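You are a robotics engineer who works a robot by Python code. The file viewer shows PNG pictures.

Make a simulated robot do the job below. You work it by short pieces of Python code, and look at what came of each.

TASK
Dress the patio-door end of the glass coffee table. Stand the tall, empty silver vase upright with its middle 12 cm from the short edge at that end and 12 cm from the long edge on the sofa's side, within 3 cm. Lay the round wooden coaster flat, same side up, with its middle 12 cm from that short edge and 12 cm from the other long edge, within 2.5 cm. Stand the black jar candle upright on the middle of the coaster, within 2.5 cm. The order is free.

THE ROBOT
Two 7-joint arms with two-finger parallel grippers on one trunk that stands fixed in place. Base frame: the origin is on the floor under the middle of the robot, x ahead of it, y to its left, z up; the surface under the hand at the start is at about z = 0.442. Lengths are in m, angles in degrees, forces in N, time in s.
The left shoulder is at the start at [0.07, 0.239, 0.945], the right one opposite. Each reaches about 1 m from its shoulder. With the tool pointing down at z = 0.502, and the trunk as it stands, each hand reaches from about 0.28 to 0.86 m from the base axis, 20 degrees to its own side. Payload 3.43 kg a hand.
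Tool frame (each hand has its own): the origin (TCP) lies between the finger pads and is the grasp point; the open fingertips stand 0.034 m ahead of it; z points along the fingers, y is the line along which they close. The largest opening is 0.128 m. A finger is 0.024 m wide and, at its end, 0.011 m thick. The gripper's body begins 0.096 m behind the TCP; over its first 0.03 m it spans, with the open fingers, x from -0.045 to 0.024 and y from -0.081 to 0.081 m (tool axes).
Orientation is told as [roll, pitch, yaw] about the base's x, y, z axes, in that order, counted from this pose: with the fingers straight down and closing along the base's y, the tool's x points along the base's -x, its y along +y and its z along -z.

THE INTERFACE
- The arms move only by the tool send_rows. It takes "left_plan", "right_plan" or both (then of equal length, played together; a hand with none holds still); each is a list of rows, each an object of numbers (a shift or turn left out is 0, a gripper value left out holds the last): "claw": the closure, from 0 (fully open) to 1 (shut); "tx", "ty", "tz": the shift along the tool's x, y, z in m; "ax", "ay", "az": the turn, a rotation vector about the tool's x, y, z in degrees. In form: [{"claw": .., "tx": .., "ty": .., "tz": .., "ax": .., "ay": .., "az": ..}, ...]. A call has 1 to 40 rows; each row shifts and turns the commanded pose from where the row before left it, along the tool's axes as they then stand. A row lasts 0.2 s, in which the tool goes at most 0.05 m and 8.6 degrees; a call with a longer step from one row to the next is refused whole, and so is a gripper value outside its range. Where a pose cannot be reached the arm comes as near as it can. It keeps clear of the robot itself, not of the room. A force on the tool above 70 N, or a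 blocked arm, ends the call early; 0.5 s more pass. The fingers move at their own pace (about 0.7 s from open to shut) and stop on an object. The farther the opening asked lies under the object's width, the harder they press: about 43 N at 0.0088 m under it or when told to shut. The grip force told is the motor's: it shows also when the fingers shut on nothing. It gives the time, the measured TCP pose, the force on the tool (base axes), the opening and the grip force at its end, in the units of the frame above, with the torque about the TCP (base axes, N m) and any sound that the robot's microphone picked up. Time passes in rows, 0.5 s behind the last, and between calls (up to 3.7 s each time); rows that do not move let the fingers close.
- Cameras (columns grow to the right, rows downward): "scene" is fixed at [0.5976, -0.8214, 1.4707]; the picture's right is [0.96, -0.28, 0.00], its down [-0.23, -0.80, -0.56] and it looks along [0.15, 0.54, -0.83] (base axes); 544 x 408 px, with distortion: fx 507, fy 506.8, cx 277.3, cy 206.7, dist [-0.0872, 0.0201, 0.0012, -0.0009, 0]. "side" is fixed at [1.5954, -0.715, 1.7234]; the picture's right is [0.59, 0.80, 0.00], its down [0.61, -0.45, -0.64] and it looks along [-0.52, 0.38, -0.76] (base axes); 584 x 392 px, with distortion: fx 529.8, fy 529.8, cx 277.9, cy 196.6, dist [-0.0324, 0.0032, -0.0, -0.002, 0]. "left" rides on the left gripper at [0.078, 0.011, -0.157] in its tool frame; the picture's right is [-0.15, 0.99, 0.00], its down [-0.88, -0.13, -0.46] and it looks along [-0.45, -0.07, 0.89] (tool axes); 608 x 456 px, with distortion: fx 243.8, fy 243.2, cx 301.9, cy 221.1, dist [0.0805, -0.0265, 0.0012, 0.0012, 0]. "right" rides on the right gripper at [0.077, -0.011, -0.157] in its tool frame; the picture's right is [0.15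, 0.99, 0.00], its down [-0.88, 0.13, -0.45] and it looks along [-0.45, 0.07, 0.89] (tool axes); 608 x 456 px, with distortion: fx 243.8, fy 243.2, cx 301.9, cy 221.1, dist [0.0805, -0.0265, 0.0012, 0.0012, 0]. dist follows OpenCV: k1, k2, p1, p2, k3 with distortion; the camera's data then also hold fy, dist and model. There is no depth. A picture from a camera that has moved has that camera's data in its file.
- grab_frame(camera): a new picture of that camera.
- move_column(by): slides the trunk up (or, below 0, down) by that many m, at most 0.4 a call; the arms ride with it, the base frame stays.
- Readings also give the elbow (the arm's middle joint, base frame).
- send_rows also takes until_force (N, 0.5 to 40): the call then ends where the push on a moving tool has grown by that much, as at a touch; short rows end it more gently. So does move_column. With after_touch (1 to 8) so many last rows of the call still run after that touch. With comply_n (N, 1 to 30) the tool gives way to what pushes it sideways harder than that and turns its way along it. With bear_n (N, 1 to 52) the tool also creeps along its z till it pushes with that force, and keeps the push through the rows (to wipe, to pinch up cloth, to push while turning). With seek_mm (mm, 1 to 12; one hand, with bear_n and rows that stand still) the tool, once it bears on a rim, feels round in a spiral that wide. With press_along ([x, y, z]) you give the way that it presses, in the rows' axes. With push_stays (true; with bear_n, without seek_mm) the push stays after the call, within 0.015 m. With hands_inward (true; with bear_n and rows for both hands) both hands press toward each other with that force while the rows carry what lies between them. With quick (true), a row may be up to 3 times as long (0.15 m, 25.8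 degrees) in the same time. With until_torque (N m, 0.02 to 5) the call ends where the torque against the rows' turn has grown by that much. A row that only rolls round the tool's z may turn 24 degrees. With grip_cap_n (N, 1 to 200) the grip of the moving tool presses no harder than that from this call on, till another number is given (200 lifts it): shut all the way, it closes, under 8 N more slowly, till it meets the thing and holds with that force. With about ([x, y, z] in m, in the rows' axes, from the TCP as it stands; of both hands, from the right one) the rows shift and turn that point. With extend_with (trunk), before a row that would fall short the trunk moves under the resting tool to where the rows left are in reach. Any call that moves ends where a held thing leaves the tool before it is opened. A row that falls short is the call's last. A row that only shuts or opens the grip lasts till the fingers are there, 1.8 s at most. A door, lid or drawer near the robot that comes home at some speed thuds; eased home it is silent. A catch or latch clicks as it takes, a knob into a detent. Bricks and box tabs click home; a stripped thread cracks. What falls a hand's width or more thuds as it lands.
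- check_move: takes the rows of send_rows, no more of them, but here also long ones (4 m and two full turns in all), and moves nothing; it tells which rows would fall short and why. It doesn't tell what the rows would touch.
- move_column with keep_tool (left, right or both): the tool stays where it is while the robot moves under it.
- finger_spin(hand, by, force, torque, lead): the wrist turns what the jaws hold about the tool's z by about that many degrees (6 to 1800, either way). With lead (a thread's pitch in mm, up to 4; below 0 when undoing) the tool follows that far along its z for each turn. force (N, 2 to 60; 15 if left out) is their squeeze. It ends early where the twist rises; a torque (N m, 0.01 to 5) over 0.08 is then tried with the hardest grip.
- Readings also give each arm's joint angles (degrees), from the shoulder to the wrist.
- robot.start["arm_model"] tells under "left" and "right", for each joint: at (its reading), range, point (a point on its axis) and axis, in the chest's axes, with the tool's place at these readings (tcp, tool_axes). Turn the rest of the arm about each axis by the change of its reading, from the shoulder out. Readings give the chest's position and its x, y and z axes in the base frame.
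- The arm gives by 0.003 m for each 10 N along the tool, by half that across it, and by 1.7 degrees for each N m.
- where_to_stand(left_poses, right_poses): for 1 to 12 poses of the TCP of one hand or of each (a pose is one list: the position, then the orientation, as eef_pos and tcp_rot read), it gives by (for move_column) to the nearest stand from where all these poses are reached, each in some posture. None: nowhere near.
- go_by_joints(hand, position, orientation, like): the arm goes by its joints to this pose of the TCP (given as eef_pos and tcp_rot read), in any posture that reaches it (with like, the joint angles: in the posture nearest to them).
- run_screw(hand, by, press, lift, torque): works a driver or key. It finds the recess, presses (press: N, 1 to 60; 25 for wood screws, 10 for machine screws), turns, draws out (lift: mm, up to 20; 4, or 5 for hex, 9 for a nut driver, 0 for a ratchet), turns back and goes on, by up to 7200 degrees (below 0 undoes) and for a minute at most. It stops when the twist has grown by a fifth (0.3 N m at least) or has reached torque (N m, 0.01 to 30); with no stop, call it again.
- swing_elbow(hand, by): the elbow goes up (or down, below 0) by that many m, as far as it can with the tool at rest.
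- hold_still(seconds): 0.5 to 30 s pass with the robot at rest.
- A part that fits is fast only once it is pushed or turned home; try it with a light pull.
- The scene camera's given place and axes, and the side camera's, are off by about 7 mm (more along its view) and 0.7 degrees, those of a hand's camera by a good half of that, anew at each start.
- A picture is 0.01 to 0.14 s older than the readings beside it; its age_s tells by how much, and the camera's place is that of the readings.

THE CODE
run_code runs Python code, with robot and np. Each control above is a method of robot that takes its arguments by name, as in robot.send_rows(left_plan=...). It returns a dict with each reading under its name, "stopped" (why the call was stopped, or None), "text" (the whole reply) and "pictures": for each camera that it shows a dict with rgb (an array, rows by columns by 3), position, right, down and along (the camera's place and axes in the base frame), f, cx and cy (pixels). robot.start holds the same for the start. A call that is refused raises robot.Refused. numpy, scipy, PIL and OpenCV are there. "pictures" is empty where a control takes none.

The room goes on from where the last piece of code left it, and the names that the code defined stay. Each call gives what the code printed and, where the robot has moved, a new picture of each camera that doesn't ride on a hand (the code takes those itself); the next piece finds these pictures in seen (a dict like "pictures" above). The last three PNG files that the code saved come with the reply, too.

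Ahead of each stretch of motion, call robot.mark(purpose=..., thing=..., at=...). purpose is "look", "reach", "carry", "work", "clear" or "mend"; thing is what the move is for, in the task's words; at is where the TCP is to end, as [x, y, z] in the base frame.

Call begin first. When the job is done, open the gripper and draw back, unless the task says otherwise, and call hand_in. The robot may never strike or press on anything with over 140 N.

Request:
begin()

```text
The code runs in /workdir/runs/start0.
time: 0.0
left_eef_pos: [0.7179, 0.0055, 0.9077]
left_tcp_rot: [0.3, -0.4, 0.1]
left_contact_force: [0.2, -0.3, -0.3]
left_moment: [0.01, -0.02, 0.04]
left_gripper_width: 0.1281
left_grasp_force: 0.0
left_joint angles: [95.9, -1.0, -63.6, 44.8, 75.4, -113.3, 44.5]
left_elbow: [0.4917, 0.2074, 1.0016]
right_eef_pos: [0.4853, -0.5185, 0.8319]
right_tcp_rot: [-0.1, 0.0, -0.1]
right_contact_force: [0.8, -0.9, -0.5]
right_moment: [0.01, 0.01, -0.01]
right_gripper_width: 0.1281
right_grasp_force: 0.0
right_joint angles: [72.5, 71.8, -49.8, 103.3, 90.4, -115.3, 29.7]
right_elbow: [0.2258, -0.636, 0.919]
trunk travel left (down, up): [-0.425, 0.515]
chest position: [-0.0213, -0.0015, 0.9487]
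chest axes: [[0.9998, 0.0, 0.0214], [0.0, 1.0, 0.0021], [-0.0214, -0.0021, 0.9998]]
at 0 s; pictures: scene, side
```

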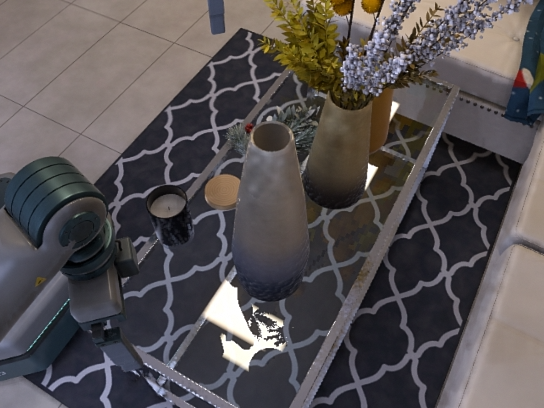

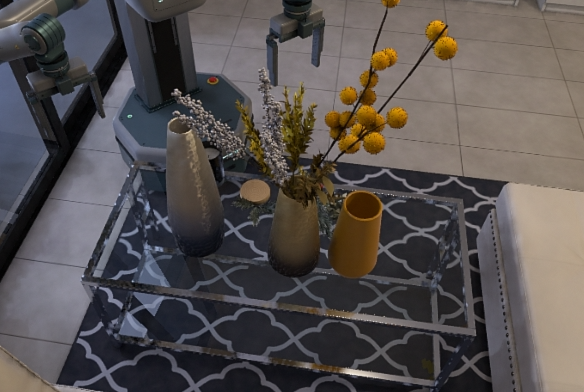

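```python
import numpy as np, cv2
from PIL import Image
print(robot.start.keys())
P={}
for c in ['scene','side','left','right']:
    r=robot.grab_frame(camera=c)
    P[c]=r['pictures'][c]
    print(c,{k:v for k,v in P[c].items() if k!='rgb'})
def save(name,img,s=2):
    Image.fromarray(img).resize((int(img.shape[1]*s),int(img.shape[0]*s)),Image.LANCZOS).save(name)
save('scene.png',P['scene']['rgb'],2.5)
save('side.png',P['side']['rgb'],2.5)
save('hands.png',np.concatenate([P['left']['rgb'],P['right']['rgb']],1),1.4)
print(robot.start['arm_model'])
```

```text
dict_keys(['stopped', 'text', 'time', 'left_eef_pos', 'left_tcp_rot', 'left_contact_force', 'left_moment', 'left_gripper_width', 'left_grasp_force', 'left_joint angles', 'left_elbow', 'right_eef_pos', 'right_tcp_rot', 'right_contact_force', 'right_moment', 'right_gripper_width', 'right_grasp_force', 'right_joint angles', 'right_elbow', 'trunk travel left (down, up)', 'chest position', 'chest axes', 'pictures', 'arm_model'])
scene {'position': array([ 0.5976, -0.8214,  1.4707]), 'right': array([ 0.9609, -0.277 ,  0.    ]), 'down': array([-0.2298, -0.7971, -0.5584]), 'along': array([ 0.1547,  0.5365, -0.8296]), 'f': 507.0, 'cx': 277.3, 'cy': 206.7, 'fy': 506.8, 'dist': array([-0.0872,  0.0201,  0.0012, -0.0009,  0.    ]), 'model': 'radial', 'age_s': 0.035}
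side {'position': array([ 1.5954, -0.715 ,  1.7234]), 'right': array([0.594 , 0.8045, 0.    ]), 'down': array([ 0.6149, -0.454 , -0.6449]), 'along': array([-0.5188,  0.3831, -0.7643]), 'f': 529.8, 'cx': 277.9, 'cy': 196.6, 'fy': 529.8, 'dist': array([-0.0324,  0.0032, -0.    , -0.002 ,  0.    ]), 'model': 'radial', 'age_s': 0.083}
left {'position': array([0.6381, 0.016 , 1.0643]), 'right': array([0.1441, 0.9895, 0.0046]), 'down': array([ 0.8778, -0.13  ,  0.4609]), 'along': array([ 0.4567, -0.0624, -0.8874]), 'f': 243.8, 'cx': 301.9, 'cy': 221.1, 'fy': 243.2, 'dist': array([ 0.0805, -0.0265,  0.0012,  0.0012,  0.    ]), 'model': 'radial', 'age_s': 0.051}
right {'position': array([ 0.4076, -0.5291,  0.9884]), 'right': array([-0.1479,  0.989 , -0.0031]), 'down': array([0.8803, 0.1331, 0.4555]), 'along': array([ 0.4508,  0.0646, -0.8903]), 'f': 243.8, 'cx': 301.9, 'cy': 221.1, 'fy': 243.2, 'dist': array([ 0.0805, -0.0265,  0.0012,  0.0012,  0.    ]), 'model': 'radial', 'age_s': 0.047}
{'left': {'at': [95.88, -0.97, -63.59, 44.82, 75.42, -113.3, 44.47], 'range': [[-66.0, 170.0], [-23.0, 147.0], [-147.0, 147.0], [2.0, 144.0], [-164.0, 164.0], [-115.0, 115.0], [-172.0, 172.0]], 'point': [[0.0901, 0.1653, -0.0057], [0.0901, 0.2414, -0.0059], [0.2182, 0.2393, 0.0045], [0.5153, 0.2051, 0.0434], [0.6117, 0.1562, 0.0749], [0.7653, 0.0092, 0.1597], [0.7633, 0.0093, 0.1047]], 'axis': [[0.0, -1.0, 0.0021], [-0.0811, 0.0021, 0.9967], [-0.9966, 0.0167, -0.0812], [0.0652, -0.4467, -0.8923], [-0.6709, 0.6424, -0.3706], [-0.6985, -0.7152, 0.0249], [0.0367, -0.001, 0.9993]], 'slides': [False, False, False, False, False, False, False], 'tcp': [0.7566, 0.0095, -0.0761], 'tool_axes': [[-0.9993, -0.0021, 0.0367], [-0.0021, 1.0, 0.0011], [-0.0367, 0.001, -0.9993]]}, 'right': {'at': [72.51, 71.82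, -49.8, 103.28, 90.45, -115.35, 29.69], 'range': [[-66.0, 170.0], [-23.0, 147.0], [-147.0, 147.0], [2.0, 144.0], [-164.0, 164.0], [-115.0, 115.0], [-172.0, 172.0]], 'point': [[0.0901, -0.1613, -0.005], [0.0901, -0.2374, -0.0049], [0.1281, -0.3596, -0.0175], [0.2459, -0.6367, -0.0345], [0.3485, -0.6165, 0.0072], [0.5321, -0.5133, 0.0966], [0.5297, -0.5136, 0.0417]], 'axis': [[0.0, -1.0, 0.0021], [-0.3208, -0.002, -0.9472], [0.2956, -0.9503, -0.0981], [-0.3358, -0.1994, 0.9206], [0.8025, 0.4511, 0.3905], [0.4957, -0.8683, -0.0158], [-0.0436, -0.0067, -0.999]], 'slides': [False, False, False, False, False, False, False], 'tcp': [0.5219, -0.5149, -0.1392], 'tool_axes': [[-0.9991, -0.0008, 0.0436], [-0.0011, 1.0, -0.0067], [-0.0436, -0.0067, -0.999]]}}
at 0 s; pictures: scene.png, side.png, hands.png
```

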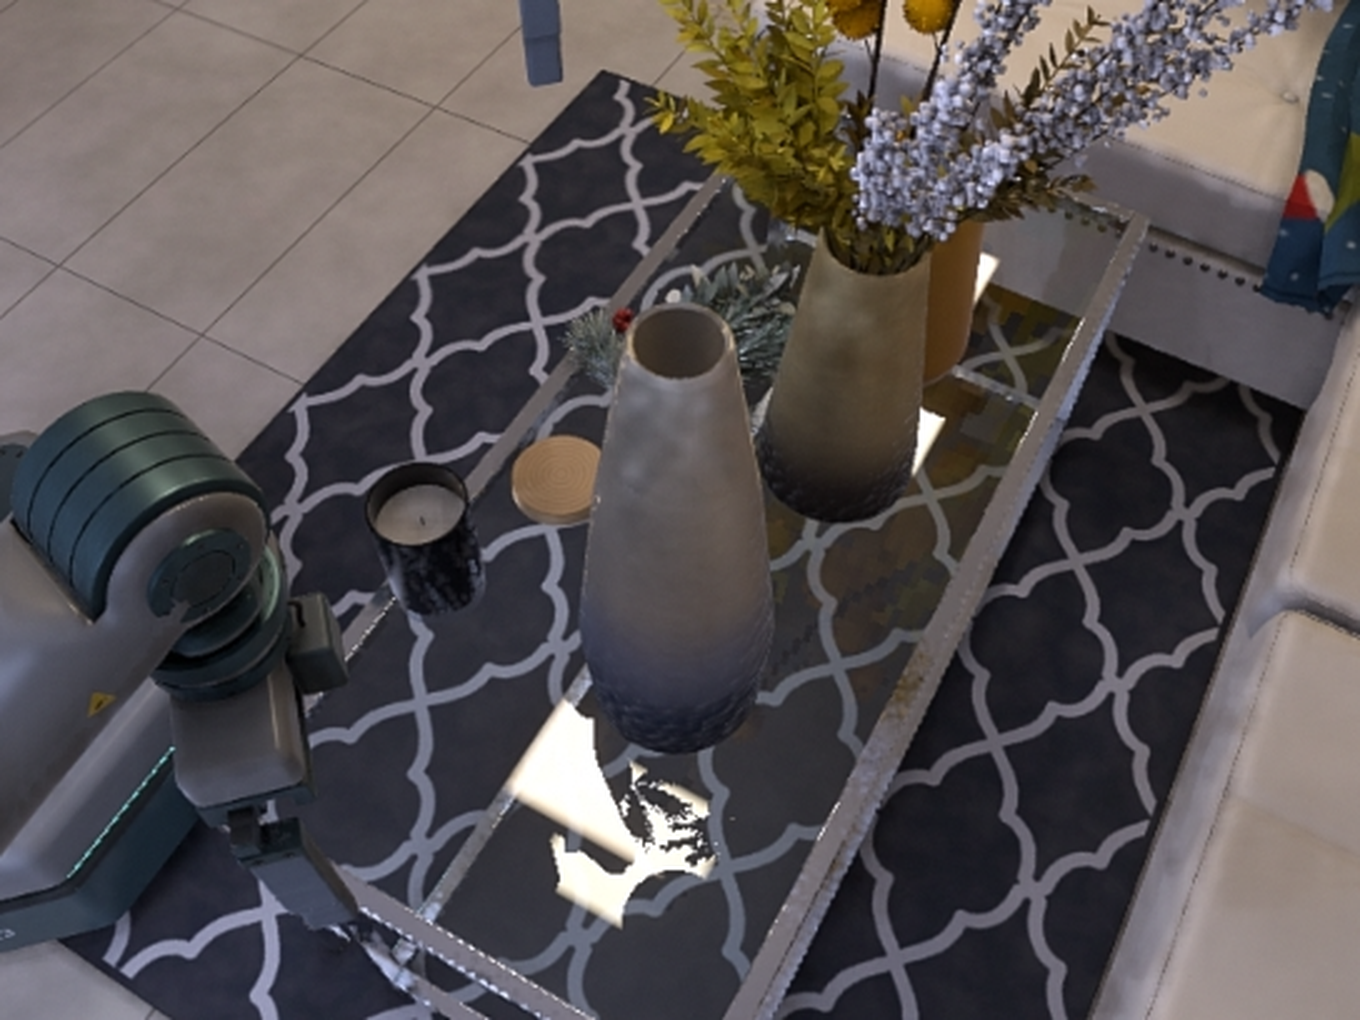

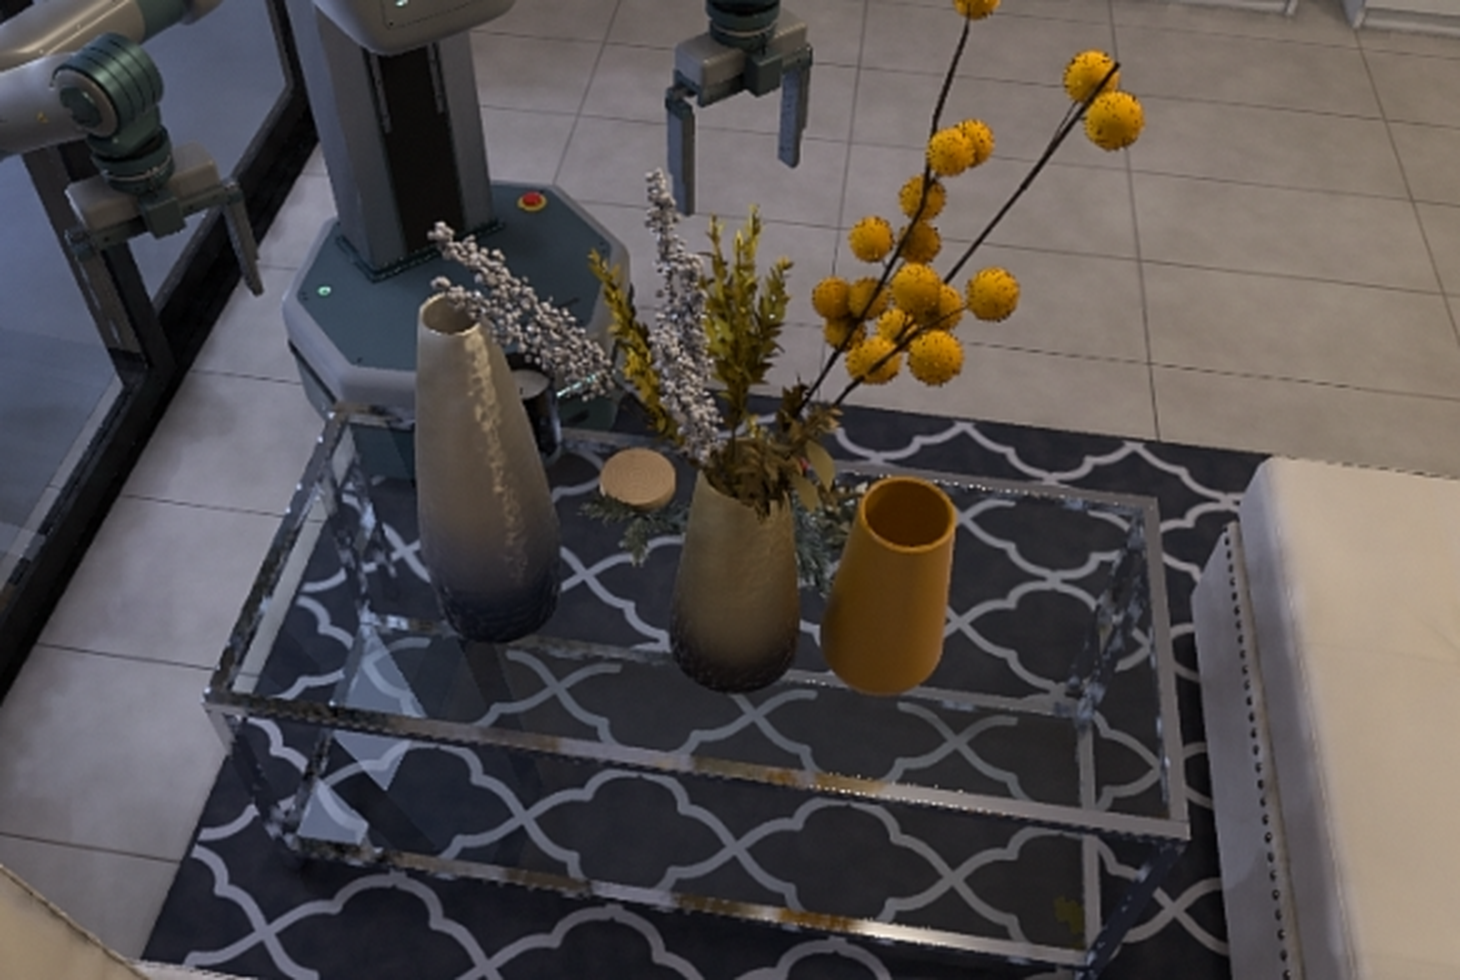

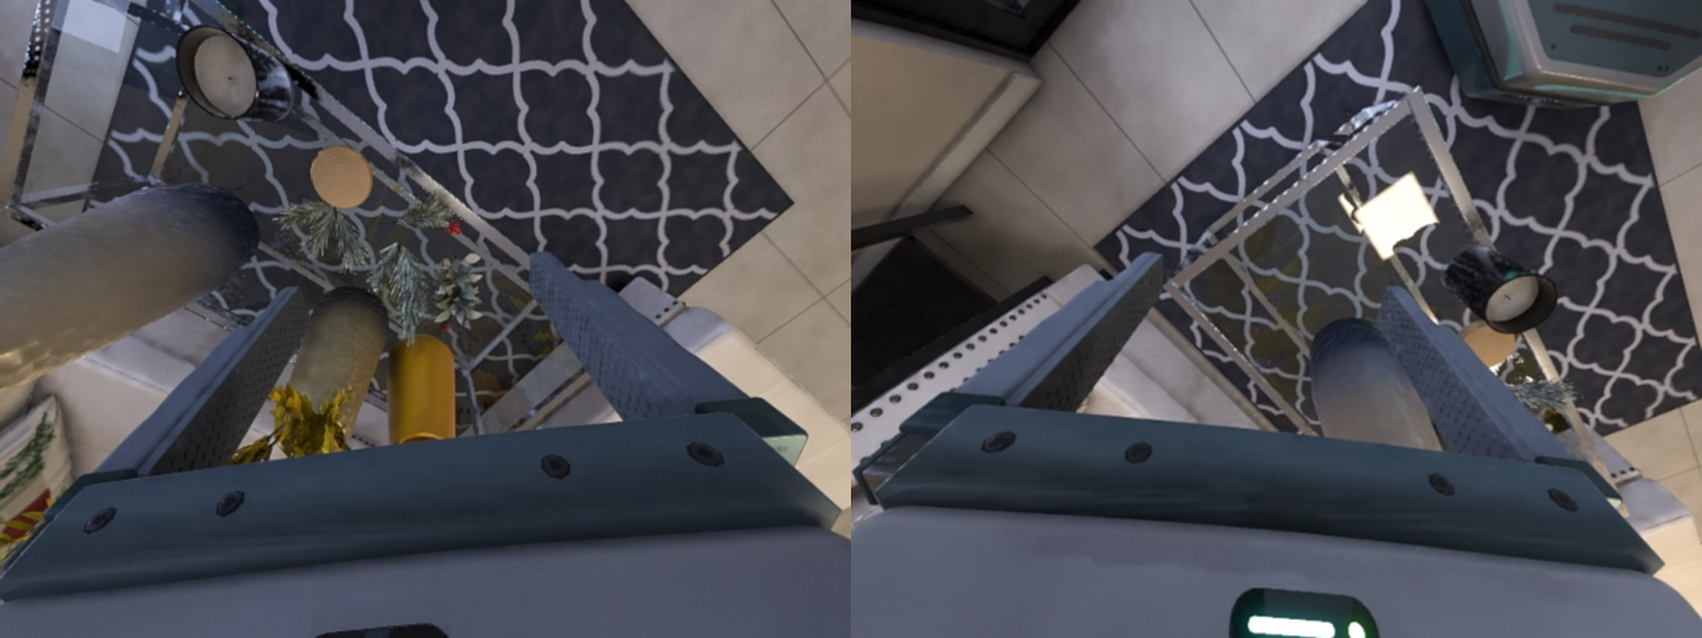

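```python
def K(c): return np.array([[c['f'],0,c['cx']],[0,c['fy'],c['cy']],[0,0,1.]])
def Rm(c): return np.stack([c['right'],c['down'],c['along']],1)
def ray(c,u,v):
    p=cv2.undistortPointsIter(np.array([[[u,v]]],float),K(c),np.array(c['dist']),None,None,(3,100,1e-9))[0,0]
    d=Rm(c)@np.array([p[0],p[1],1.]); return d/np.linalg.norm(d)
def bp(c,u,v,z):
    d=ray(c,u,v); o=np.array(c['position']); return o+d*(z-o[2])/d[2]
def proj(c,X):
    X=np.atleast_2d(np.array(X,float)); Y=(X-c['position'])@Rm(c)
    return cv2.projectPoints(Y,np.zeros(3),np.zeros(3),K(c),np.array(c['dist']))[0][:,0,:]
def tri(obs):
    A=np.zeros((3,3));b=np.zeros(3)
    for c,u,v in obs:
        d=ray(c,u,v);M=np.eye(3)-np.outer(d,d);A+=M;b+=M@c['position']
    X=np.linalg.solve(A,b)
    return X,[np.round(proj(c,X)[0]-[u,v],1) for c,u,v in obs]
def crop(c,x0,y0,x1,y1,s,name=None,pts=None,gamma=1.0,grid=20):
    img=c['rgb'][y0:y1,x0:x1].astype(float)/255
    img=(img**gamma*255).astype(np.uint8)
    im=cv2.resize(img,None,fx=s,fy=s,interpolation=cv2.INTER_CUBIC)
    if grid:
        for x in range((x0+grid-1)//grid*grid,x1,grid):
            X=int((x-x0+.5)*s); cv2.line(im,(X,0),(X,8),(0,255,0),1); cv2.putText(im,str(x),(X-12,20),0,0.4,(0,255,0),1)
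        for y in range((y0+grid-1)//grid*grid,y1,grid):
            Y=int((y-y0+.5)*s); cv2.line(im,(0,Y),(8,Y),(0,255,0),1); cv2.putText(im,str(y),(10,Y+4),0,0.4,(0,255,0),1)
    if pts is not None:
        for p in pts:
            if np.all(np.abs(p)<1e4): cv2.circle(im,(int((p[0]-x0+.5)*s),int((p[1]-y0+.5)*s)),1,(255,0,0),-1)
    if name: Image.fromarray(im).save(name)
    return im
crop(P['side'],60,100,300,340,5,'a.png',gamma=.75)
crop(P['right'],200,30,540,330,4,'b.png',gamma=.75)
crop(P['left'],0,0,400,300,3.5,'c.png',gamma=.75)
```

```text
at 0 s; pictures: a.png, b.png, c.png
```

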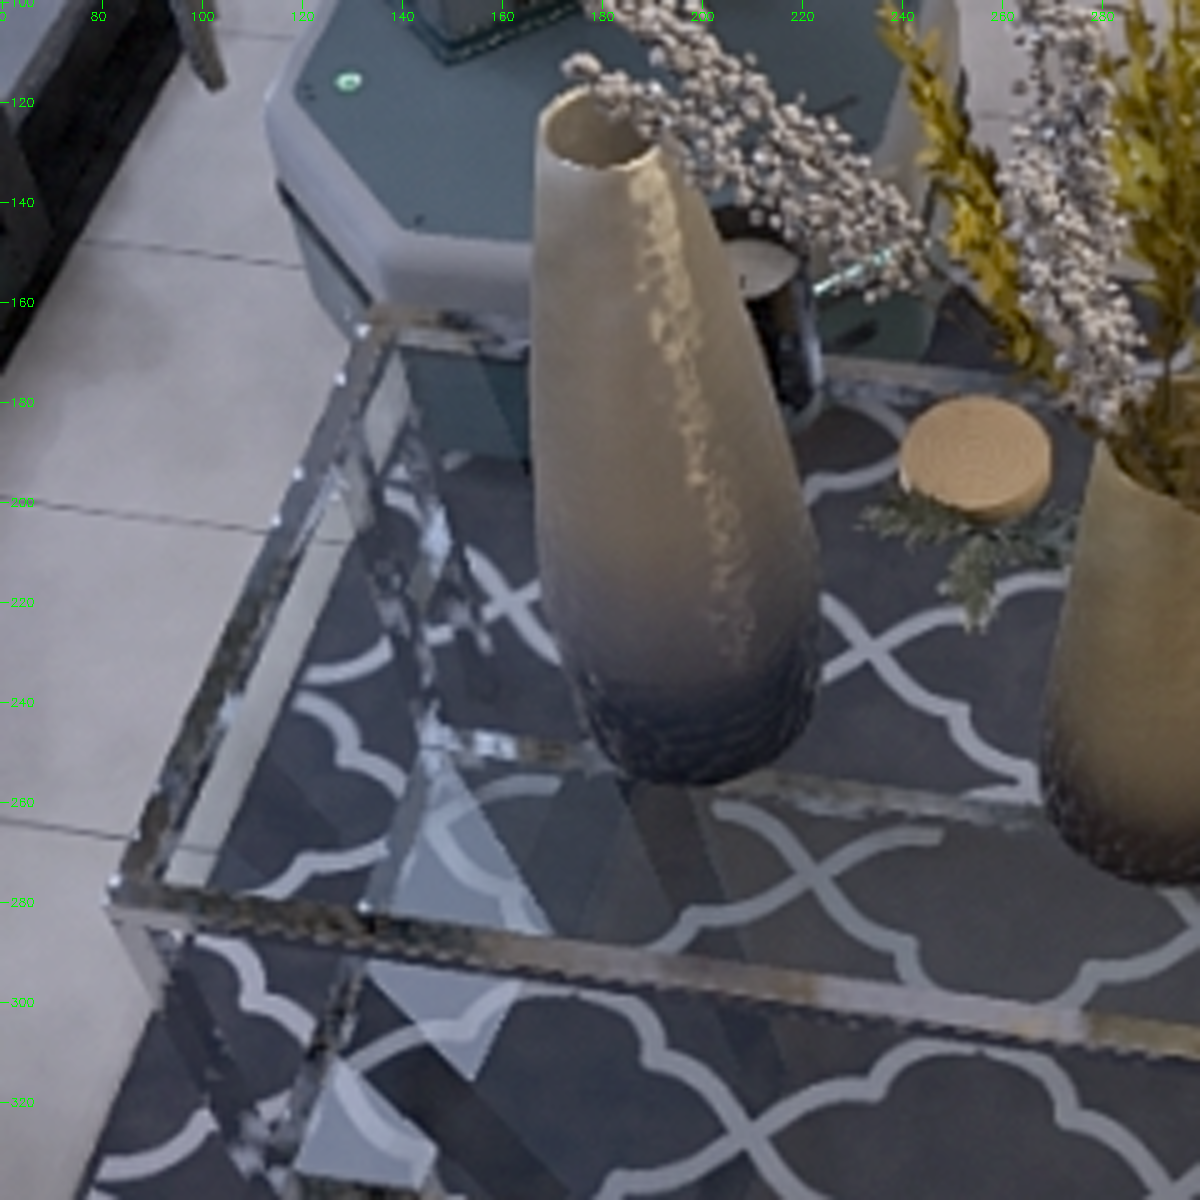

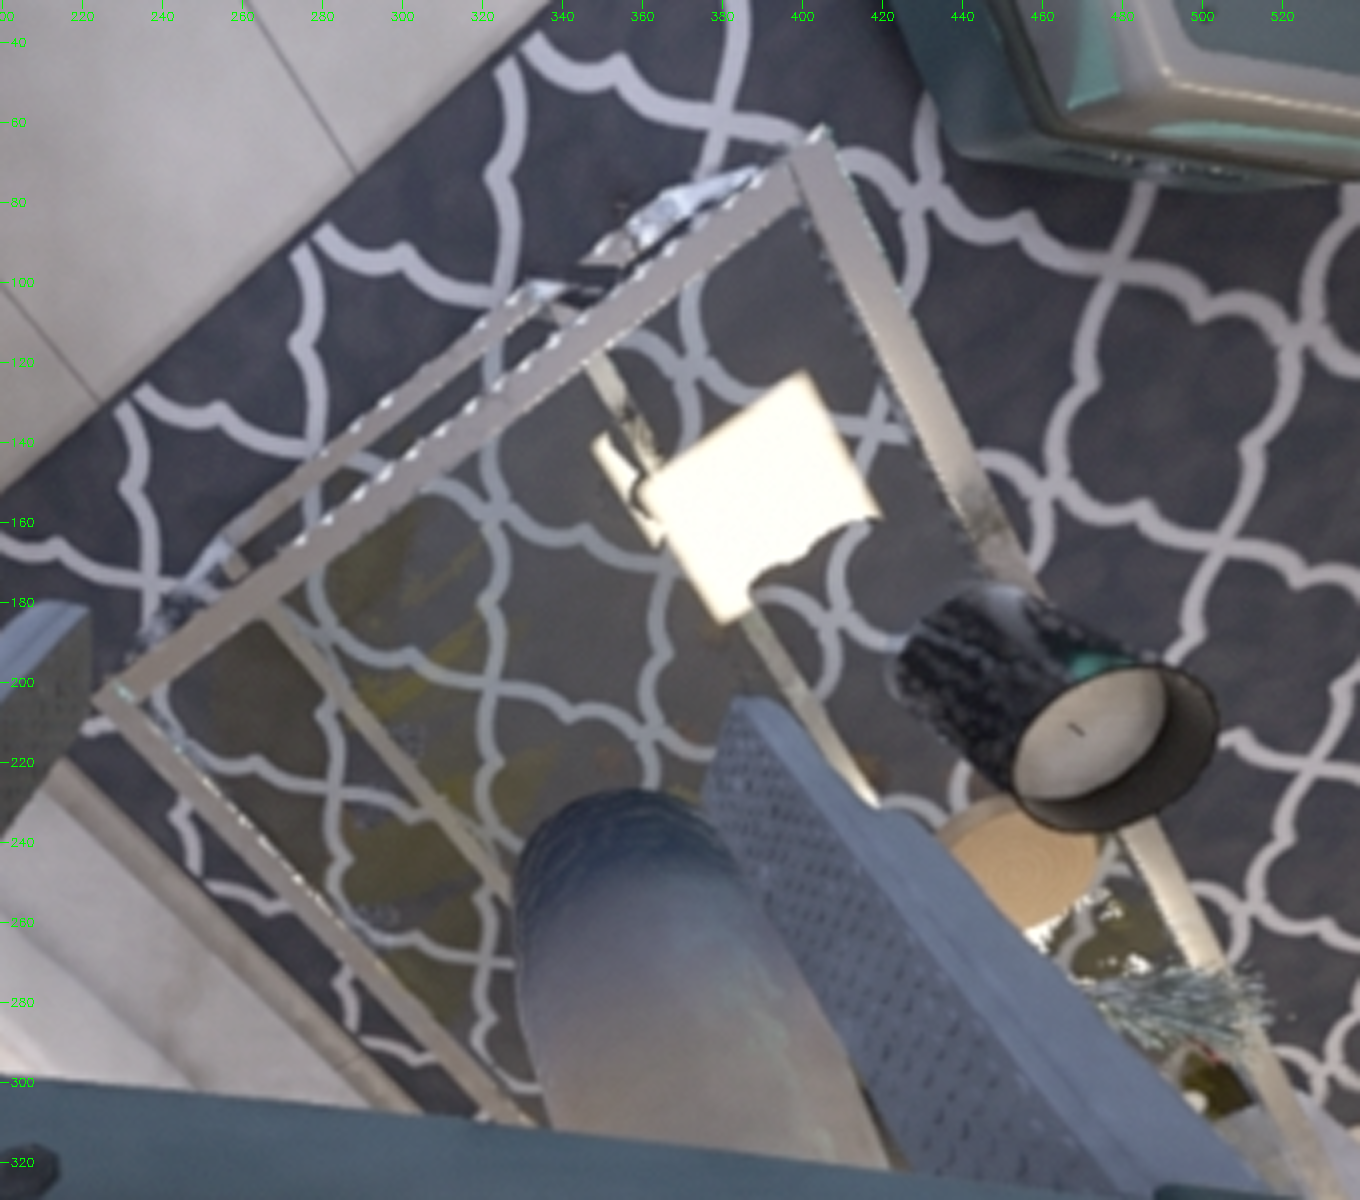

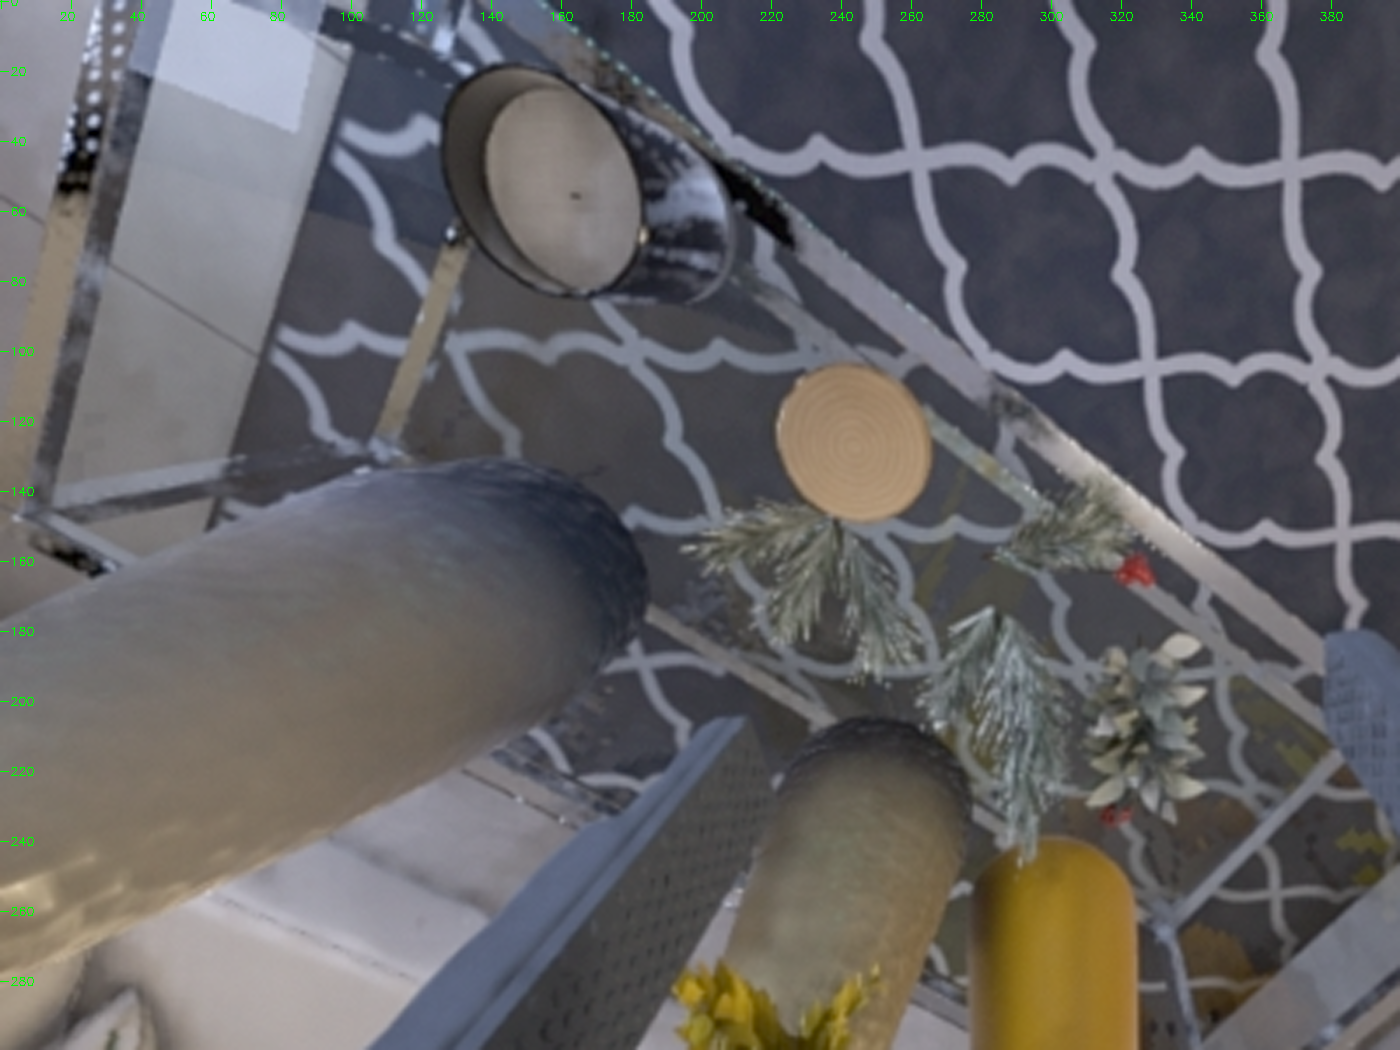

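```python
S,D,L,R=P['scene'],P['side'],P['left'],P['right']
z0=0.442
for n,c,u,v in [('A r',R,405.5,61.3),('B r',R,222.5,204.5),('A side',D,133.9,161.1),('B side',D,81.1,280.5),('C side',D,462.3,198.3),('D side',D,474.7,329.5),('D scene',S,459,86.5),('B left',L,3,148)]:
    print(n,bp(c,u,v,z0).round(4))
print(tri([(R,405.5,61.3),(D,133.9,161.1)]))
print(tri([(R,222.5,204.5),(D,81.1,280.5)]))
print(tri([(S,459,86.5),(D,474.7,329.5)]))
print('coaster',tri([(L,243.6,125.8),(D,254.8,190),(S,223,189.7)]))
print('wick',tri([(L,164,55.3),(R,468.5,211.5),(S,168.5,208.5)]))
print('vase top',tri([(S,272.5,136),(D,179.3,124.5)]))
crop(S,120,100,340,320,6,'a.png',gamma=.7)
crop(S,100,300,400,408,5,'b.png',gamma=.7)
```

```text
A r [ 0.3297 -0.351   0.442 ]
B r [ 0.6682 -0.686   0.442 ]
A side [ 0.3129 -0.369   0.442 ]
B side [ 0.6458 -0.6984  0.442 ]
C side [1.0791 0.3941 0.442 ]
D side [1.4011 0.0724 0.442 ]
D scene [1.428  0.1085 0.442 ]
B left [ 0.6615 -0.6972  0.442 ]
(array([ 0.33403409, -0.36723231,  0.46615407]), [array([-4.9, -0.2]), array([ 1.9, -1.6])])
(array([ 0.65980803, -0.69038561,  0.45673106]), [array([-3.8, -1.1]), array([ 3.2, -0.8])])
(array([1.40189265, 0.06705122, 0.47168087]), [array([1.8, 3.6]), array([ 2.2, -3.8])])
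coaster (array([ 0.67849636, -0.11788332,  0.48273471]), [array([-0.6, -2.4]), array([ 2.5, -4.6]), array([5.2, 5.4])])
wick (array([ 0.55059682, -0.19518669,  0.57689862]), [array([-2.1, -5.3]), array([6.4, 0.2]), array([5.5, 3.3])])
vase top (array([ 0.73088696, -0.35056417,  0.91185794]), [array([3.2, 6.3]), array([ 2., -4.])])
at 0 s; pictures: a.png, b.png
```

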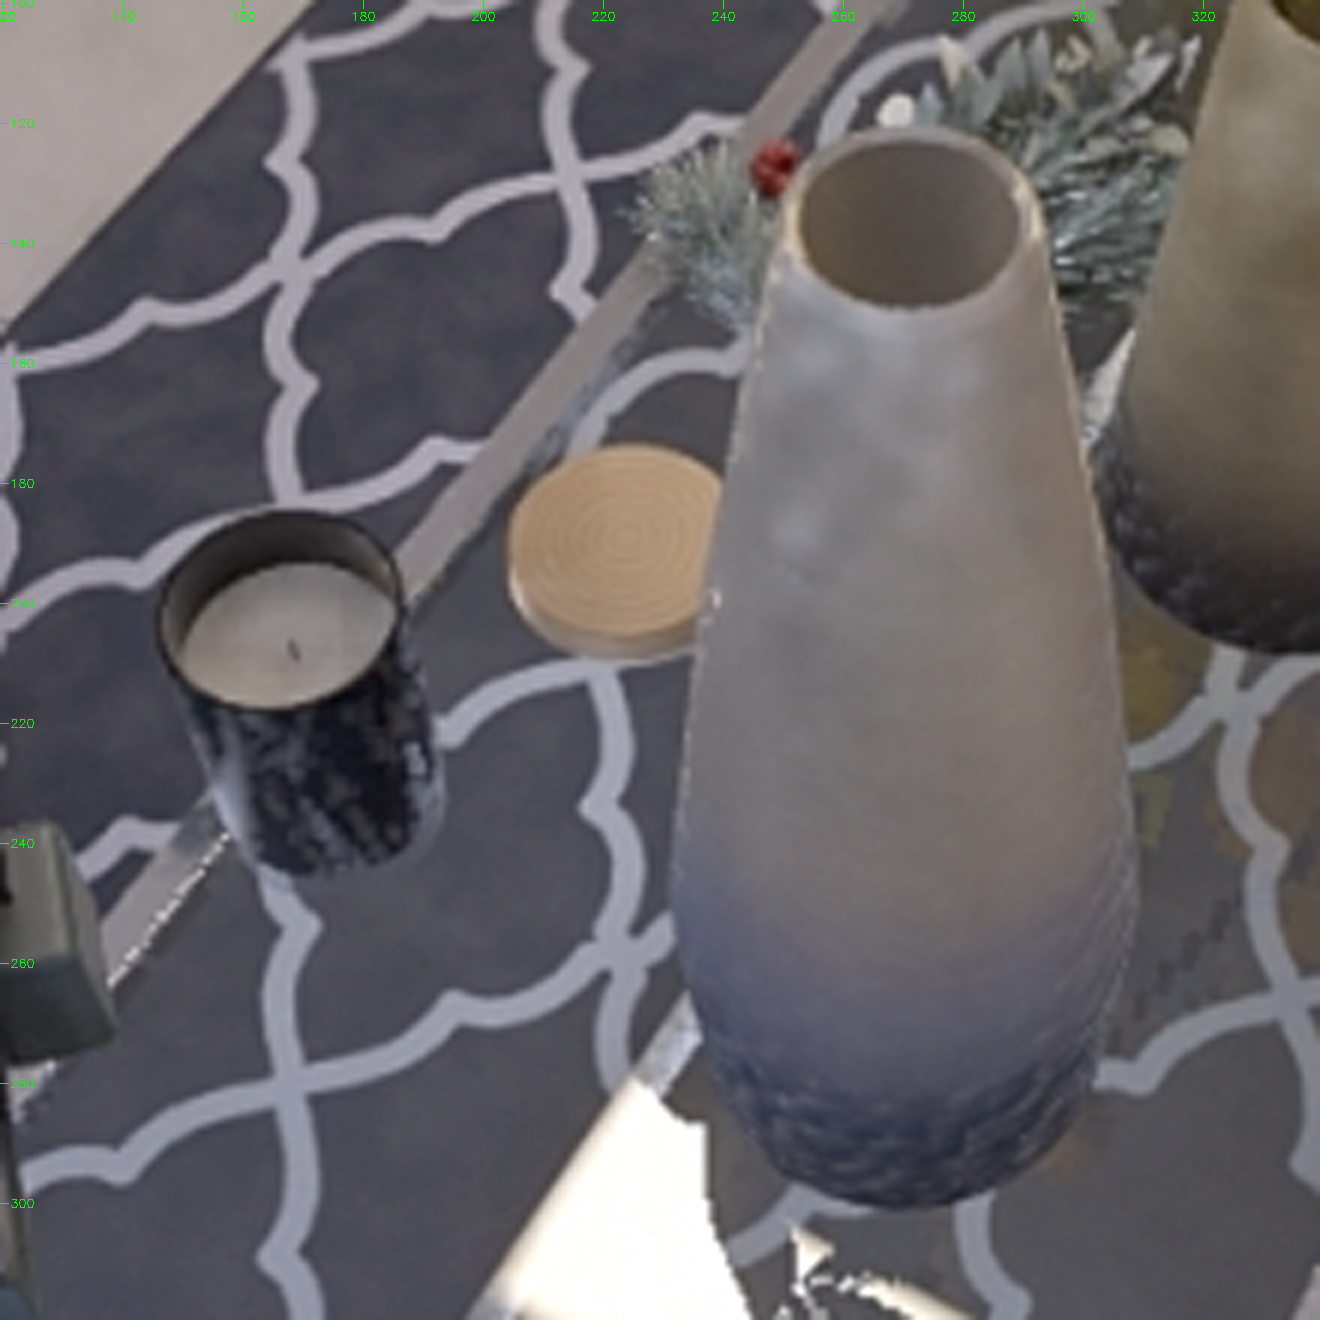

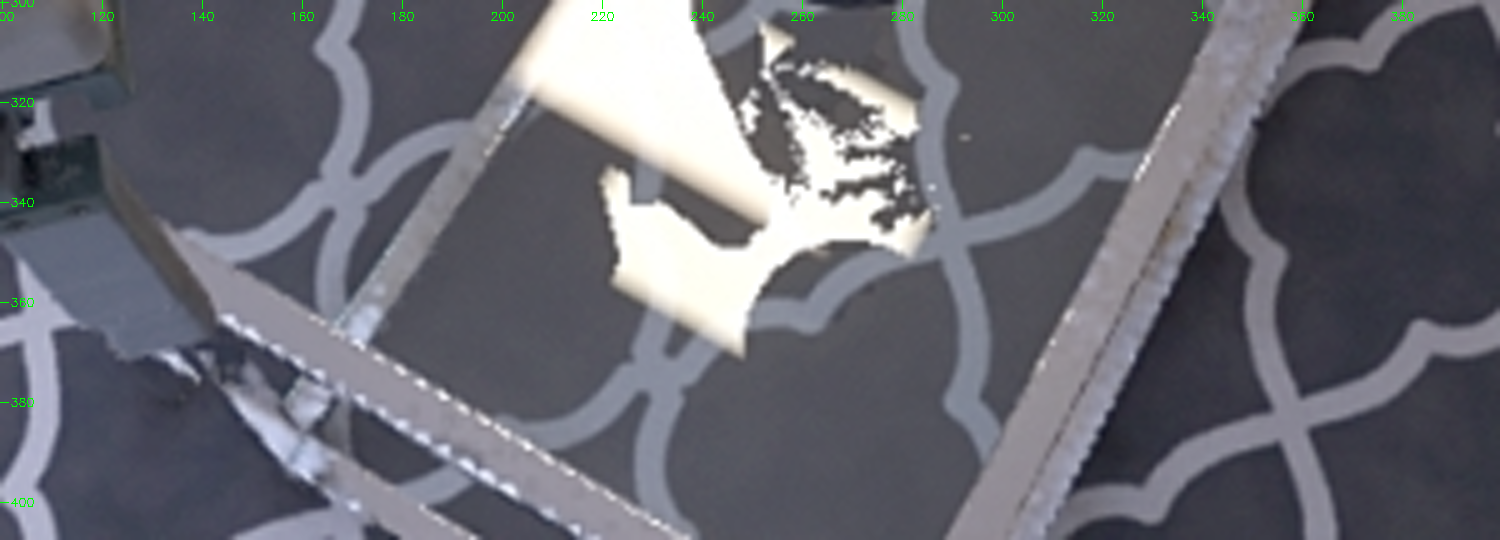

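```python
def ortho(c,z,xr,yr,res):
    xs=np.arange(xr[0],xr[1],res); ys=np.arange(yr[1],yr[0],-res)
    X,Y=np.meshgrid(xs,ys); Pn=np.stack([X.ravel(),Y.ravel(),np.full(X.size,z)],1)
    Yc=(Pn-c['position'])@Rm(c); x=Yc[:,0]/Yc[:,2]; y=Yc[:,1]/Yc[:,2]
    k1,k2,p1,p2,k3=c['dist']; r2=x*x+y*y; f=1+k1*r2+k2*r2*r2
    u=c['f']*(x*f+2*p1*x*y+p2*(r2+2*x*x))+c['cx']; v=c['fy']*(y*f+p1*(r2+2*y*y)+2*p2*x*y)+c['cy']
    bad=(Yc[:,2]<=0)|(r2>2.6); u[bad]=-10
    im=cv2.remap(c['rgb'],u.reshape(X.shape).astype(np.float32),v.reshape(X.shape).astype(np.float32),cv2.INTER_CUBIC)
    return im
def grid(im,xr,yr,res,step=0.2):
    im=im.copy()
    for x in np.arange(np.ceil(xr[0]/step)*step,xr[1],step):
        X=int((x-xr[0])/res); cv2.line(im,(X,0),(X,im.shape[0]),(0,160,0),1); cv2.putText(im,'%.2f'%x,(X+2,12),0,.4,(0,255,0),1)
    for y in np.arange(np.ceil(yr[0]/step)*step,yr[1],step):
        Y=int((yr[1]-y)/res); cv2.line(im,(0,Y),(im.shape[1],Y),(0,160,0),1); cv2.putText(im,'%.2f'%y,(2,Y-2),0,.4,(0,255,0),1)
    return im
xr,yr,res=(-0.1,1.5),(-0.9,1.0),0.0025
O={k:ortho(P[k],0.008,xr,yr,res) for k in P}
g=lambda k:grid(((O[k]/255.)**.7*255).astype(np.uint8),xr,yr,res)
Image.fromarray(np.concatenate([np.concatenate([g('scene'),g('side')],1),np.concatenate([g('left'),g('right')],1)],0)).save('a.png')
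```

```text
at 0 s; pictures: a.png
```

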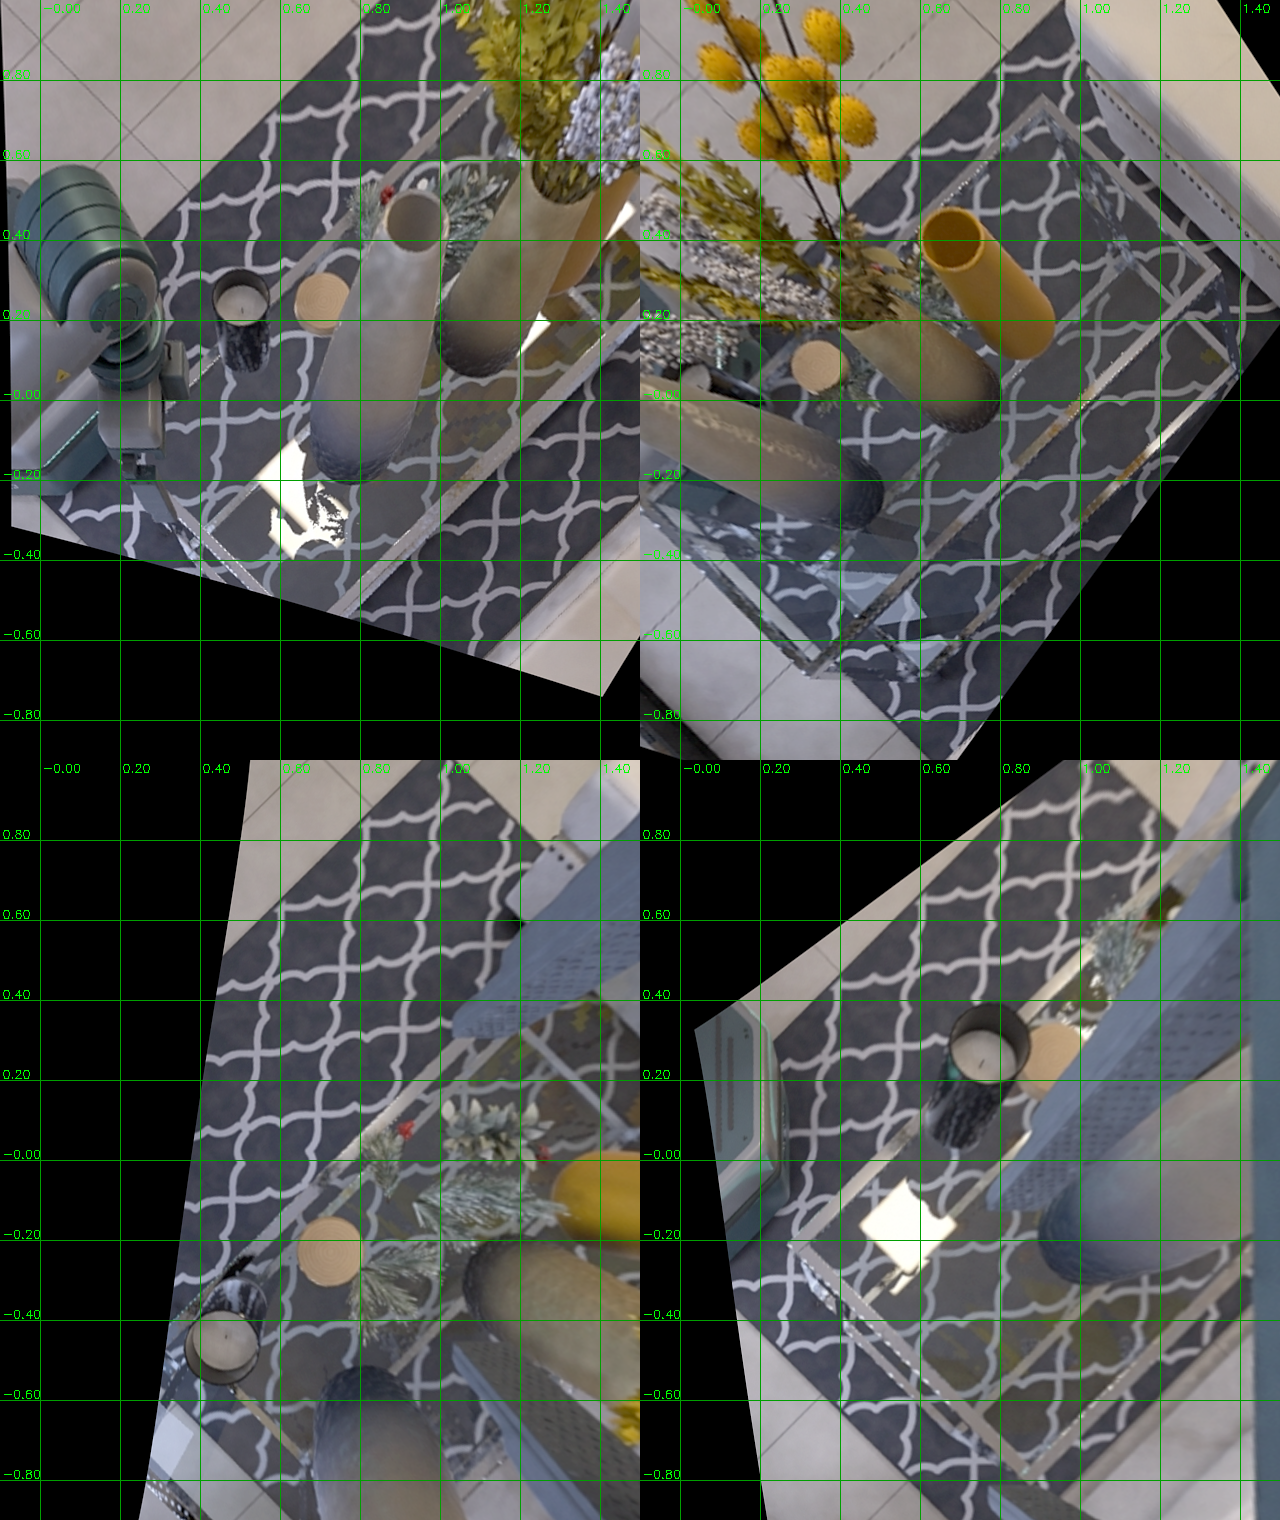

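```python
from scipy.optimize import least_squares
from scipy.spatial.transform import Rotation as Rot
def gray(im): 
    g=cv2.cvtColor(im,cv2.COLOR_RGB2GRAY).astype(np.float32); return cv2.GaussianBlur(g,(0,0),1.2)
G={k:gray(O[k]) for k in O}
def floor_matches(Ga,Gb,h=26,sr=22,thr=.88,step=22):
    out=[]
    H,W=Ga.shape
    for i in range(h+sr,H-h-sr,step):
        for j in range(h+sr,W-h-sr,step):
            t=Ga[i-h:i+h+1,j-h:j+h+1]
            if t.min()<3 or t.std()<10: continue
            gx=cv2.Sobel(t,cv2.CV_32F,1,0);gy=cv2.Sobel(t,cv2.CV_32F,0,1)
            ev=np.linalg.eigvalsh([[np.sum(gx*gx),np.sum(gx*gy)],[np.sum(gx*gy),np.sum(gy*gy)]])
            if ev[0]/ev[1]<.45: continue
            s=Gb[i-h-sr:i+h+sr+1,j-h-sr:j+h+sr+1]
            m=cv2.matchTemplate(s,t,cv2.TM_CCOEFF_NORMED)
            _,mx,_,(a,b)=cv2.minMaxLoc(m)
            if mx<thr or a in(0,2*sr) or b in (0,2*sr): continue
            da=.5*(m[b,a-1]-m[b,a+1])/(m[b,a-1]-2*mx+m[b,a+1]); db=.5*(m[b-1,a]-m[b+1,a])/(m[b-1,a]-2*mx+m[b+1,a])
            out.append((j,i,j+a+da-sr,i+b+db-sr,mx))
    return out
FM=[]
import itertools
for a,b in itertools.combinations(P,2):
    m=floor_matches(G[a],G[b])
    d=np.array([[(q[2]-q[0])*res,-(q[3]-q[1])*res] for q in m])
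    print(a,b,len(m),np.median(d,0) if len(m) else '',d.std(0) if len(m) else '')
    for q in m:
        Xa=[xr[0]+q[0]*res,yr[1]-q[1]*res,.008];Xb=[xr[0]+q[2]*res,yr[1]-q[3]*res,.008]
        FM.append((a,proj(P[a],Xa)[0],b,proj(P[b],Xb)[0]))
im=np.concatenate([crop(D,20,60,140,140,6,gamma=.7),crop(D,240,30,360,110,6,gamma=.7)],1)
Image.fromarray(im).save('a.png')
crop(D,290,160,500,380,6,'b.png',gamma=.7)
crop(S,180,0,480,120,5,'c.png',gamma=.7)
```

```text
scene side 8 [ 0.00403084 -0.04717175] [0.00452584 0.00317978]
scene left 9 [ 0.0221888 -0.0474688] [0.00091067 0.00133594]
scene right 25 [ 0.02184044 -0.04635475] [0.00517779 0.01178911]
side left 17 [0.0148262  0.00944218] [0.00114111 0.00697694]
side right 12 [0.02471134 0.01954941] [0.00428408 0.00710289]
left right 38 [0.00433723 0.02220823] [0.00361893 0.00497167]
at 0 s; pictures: a.png, b.png, c.png
```

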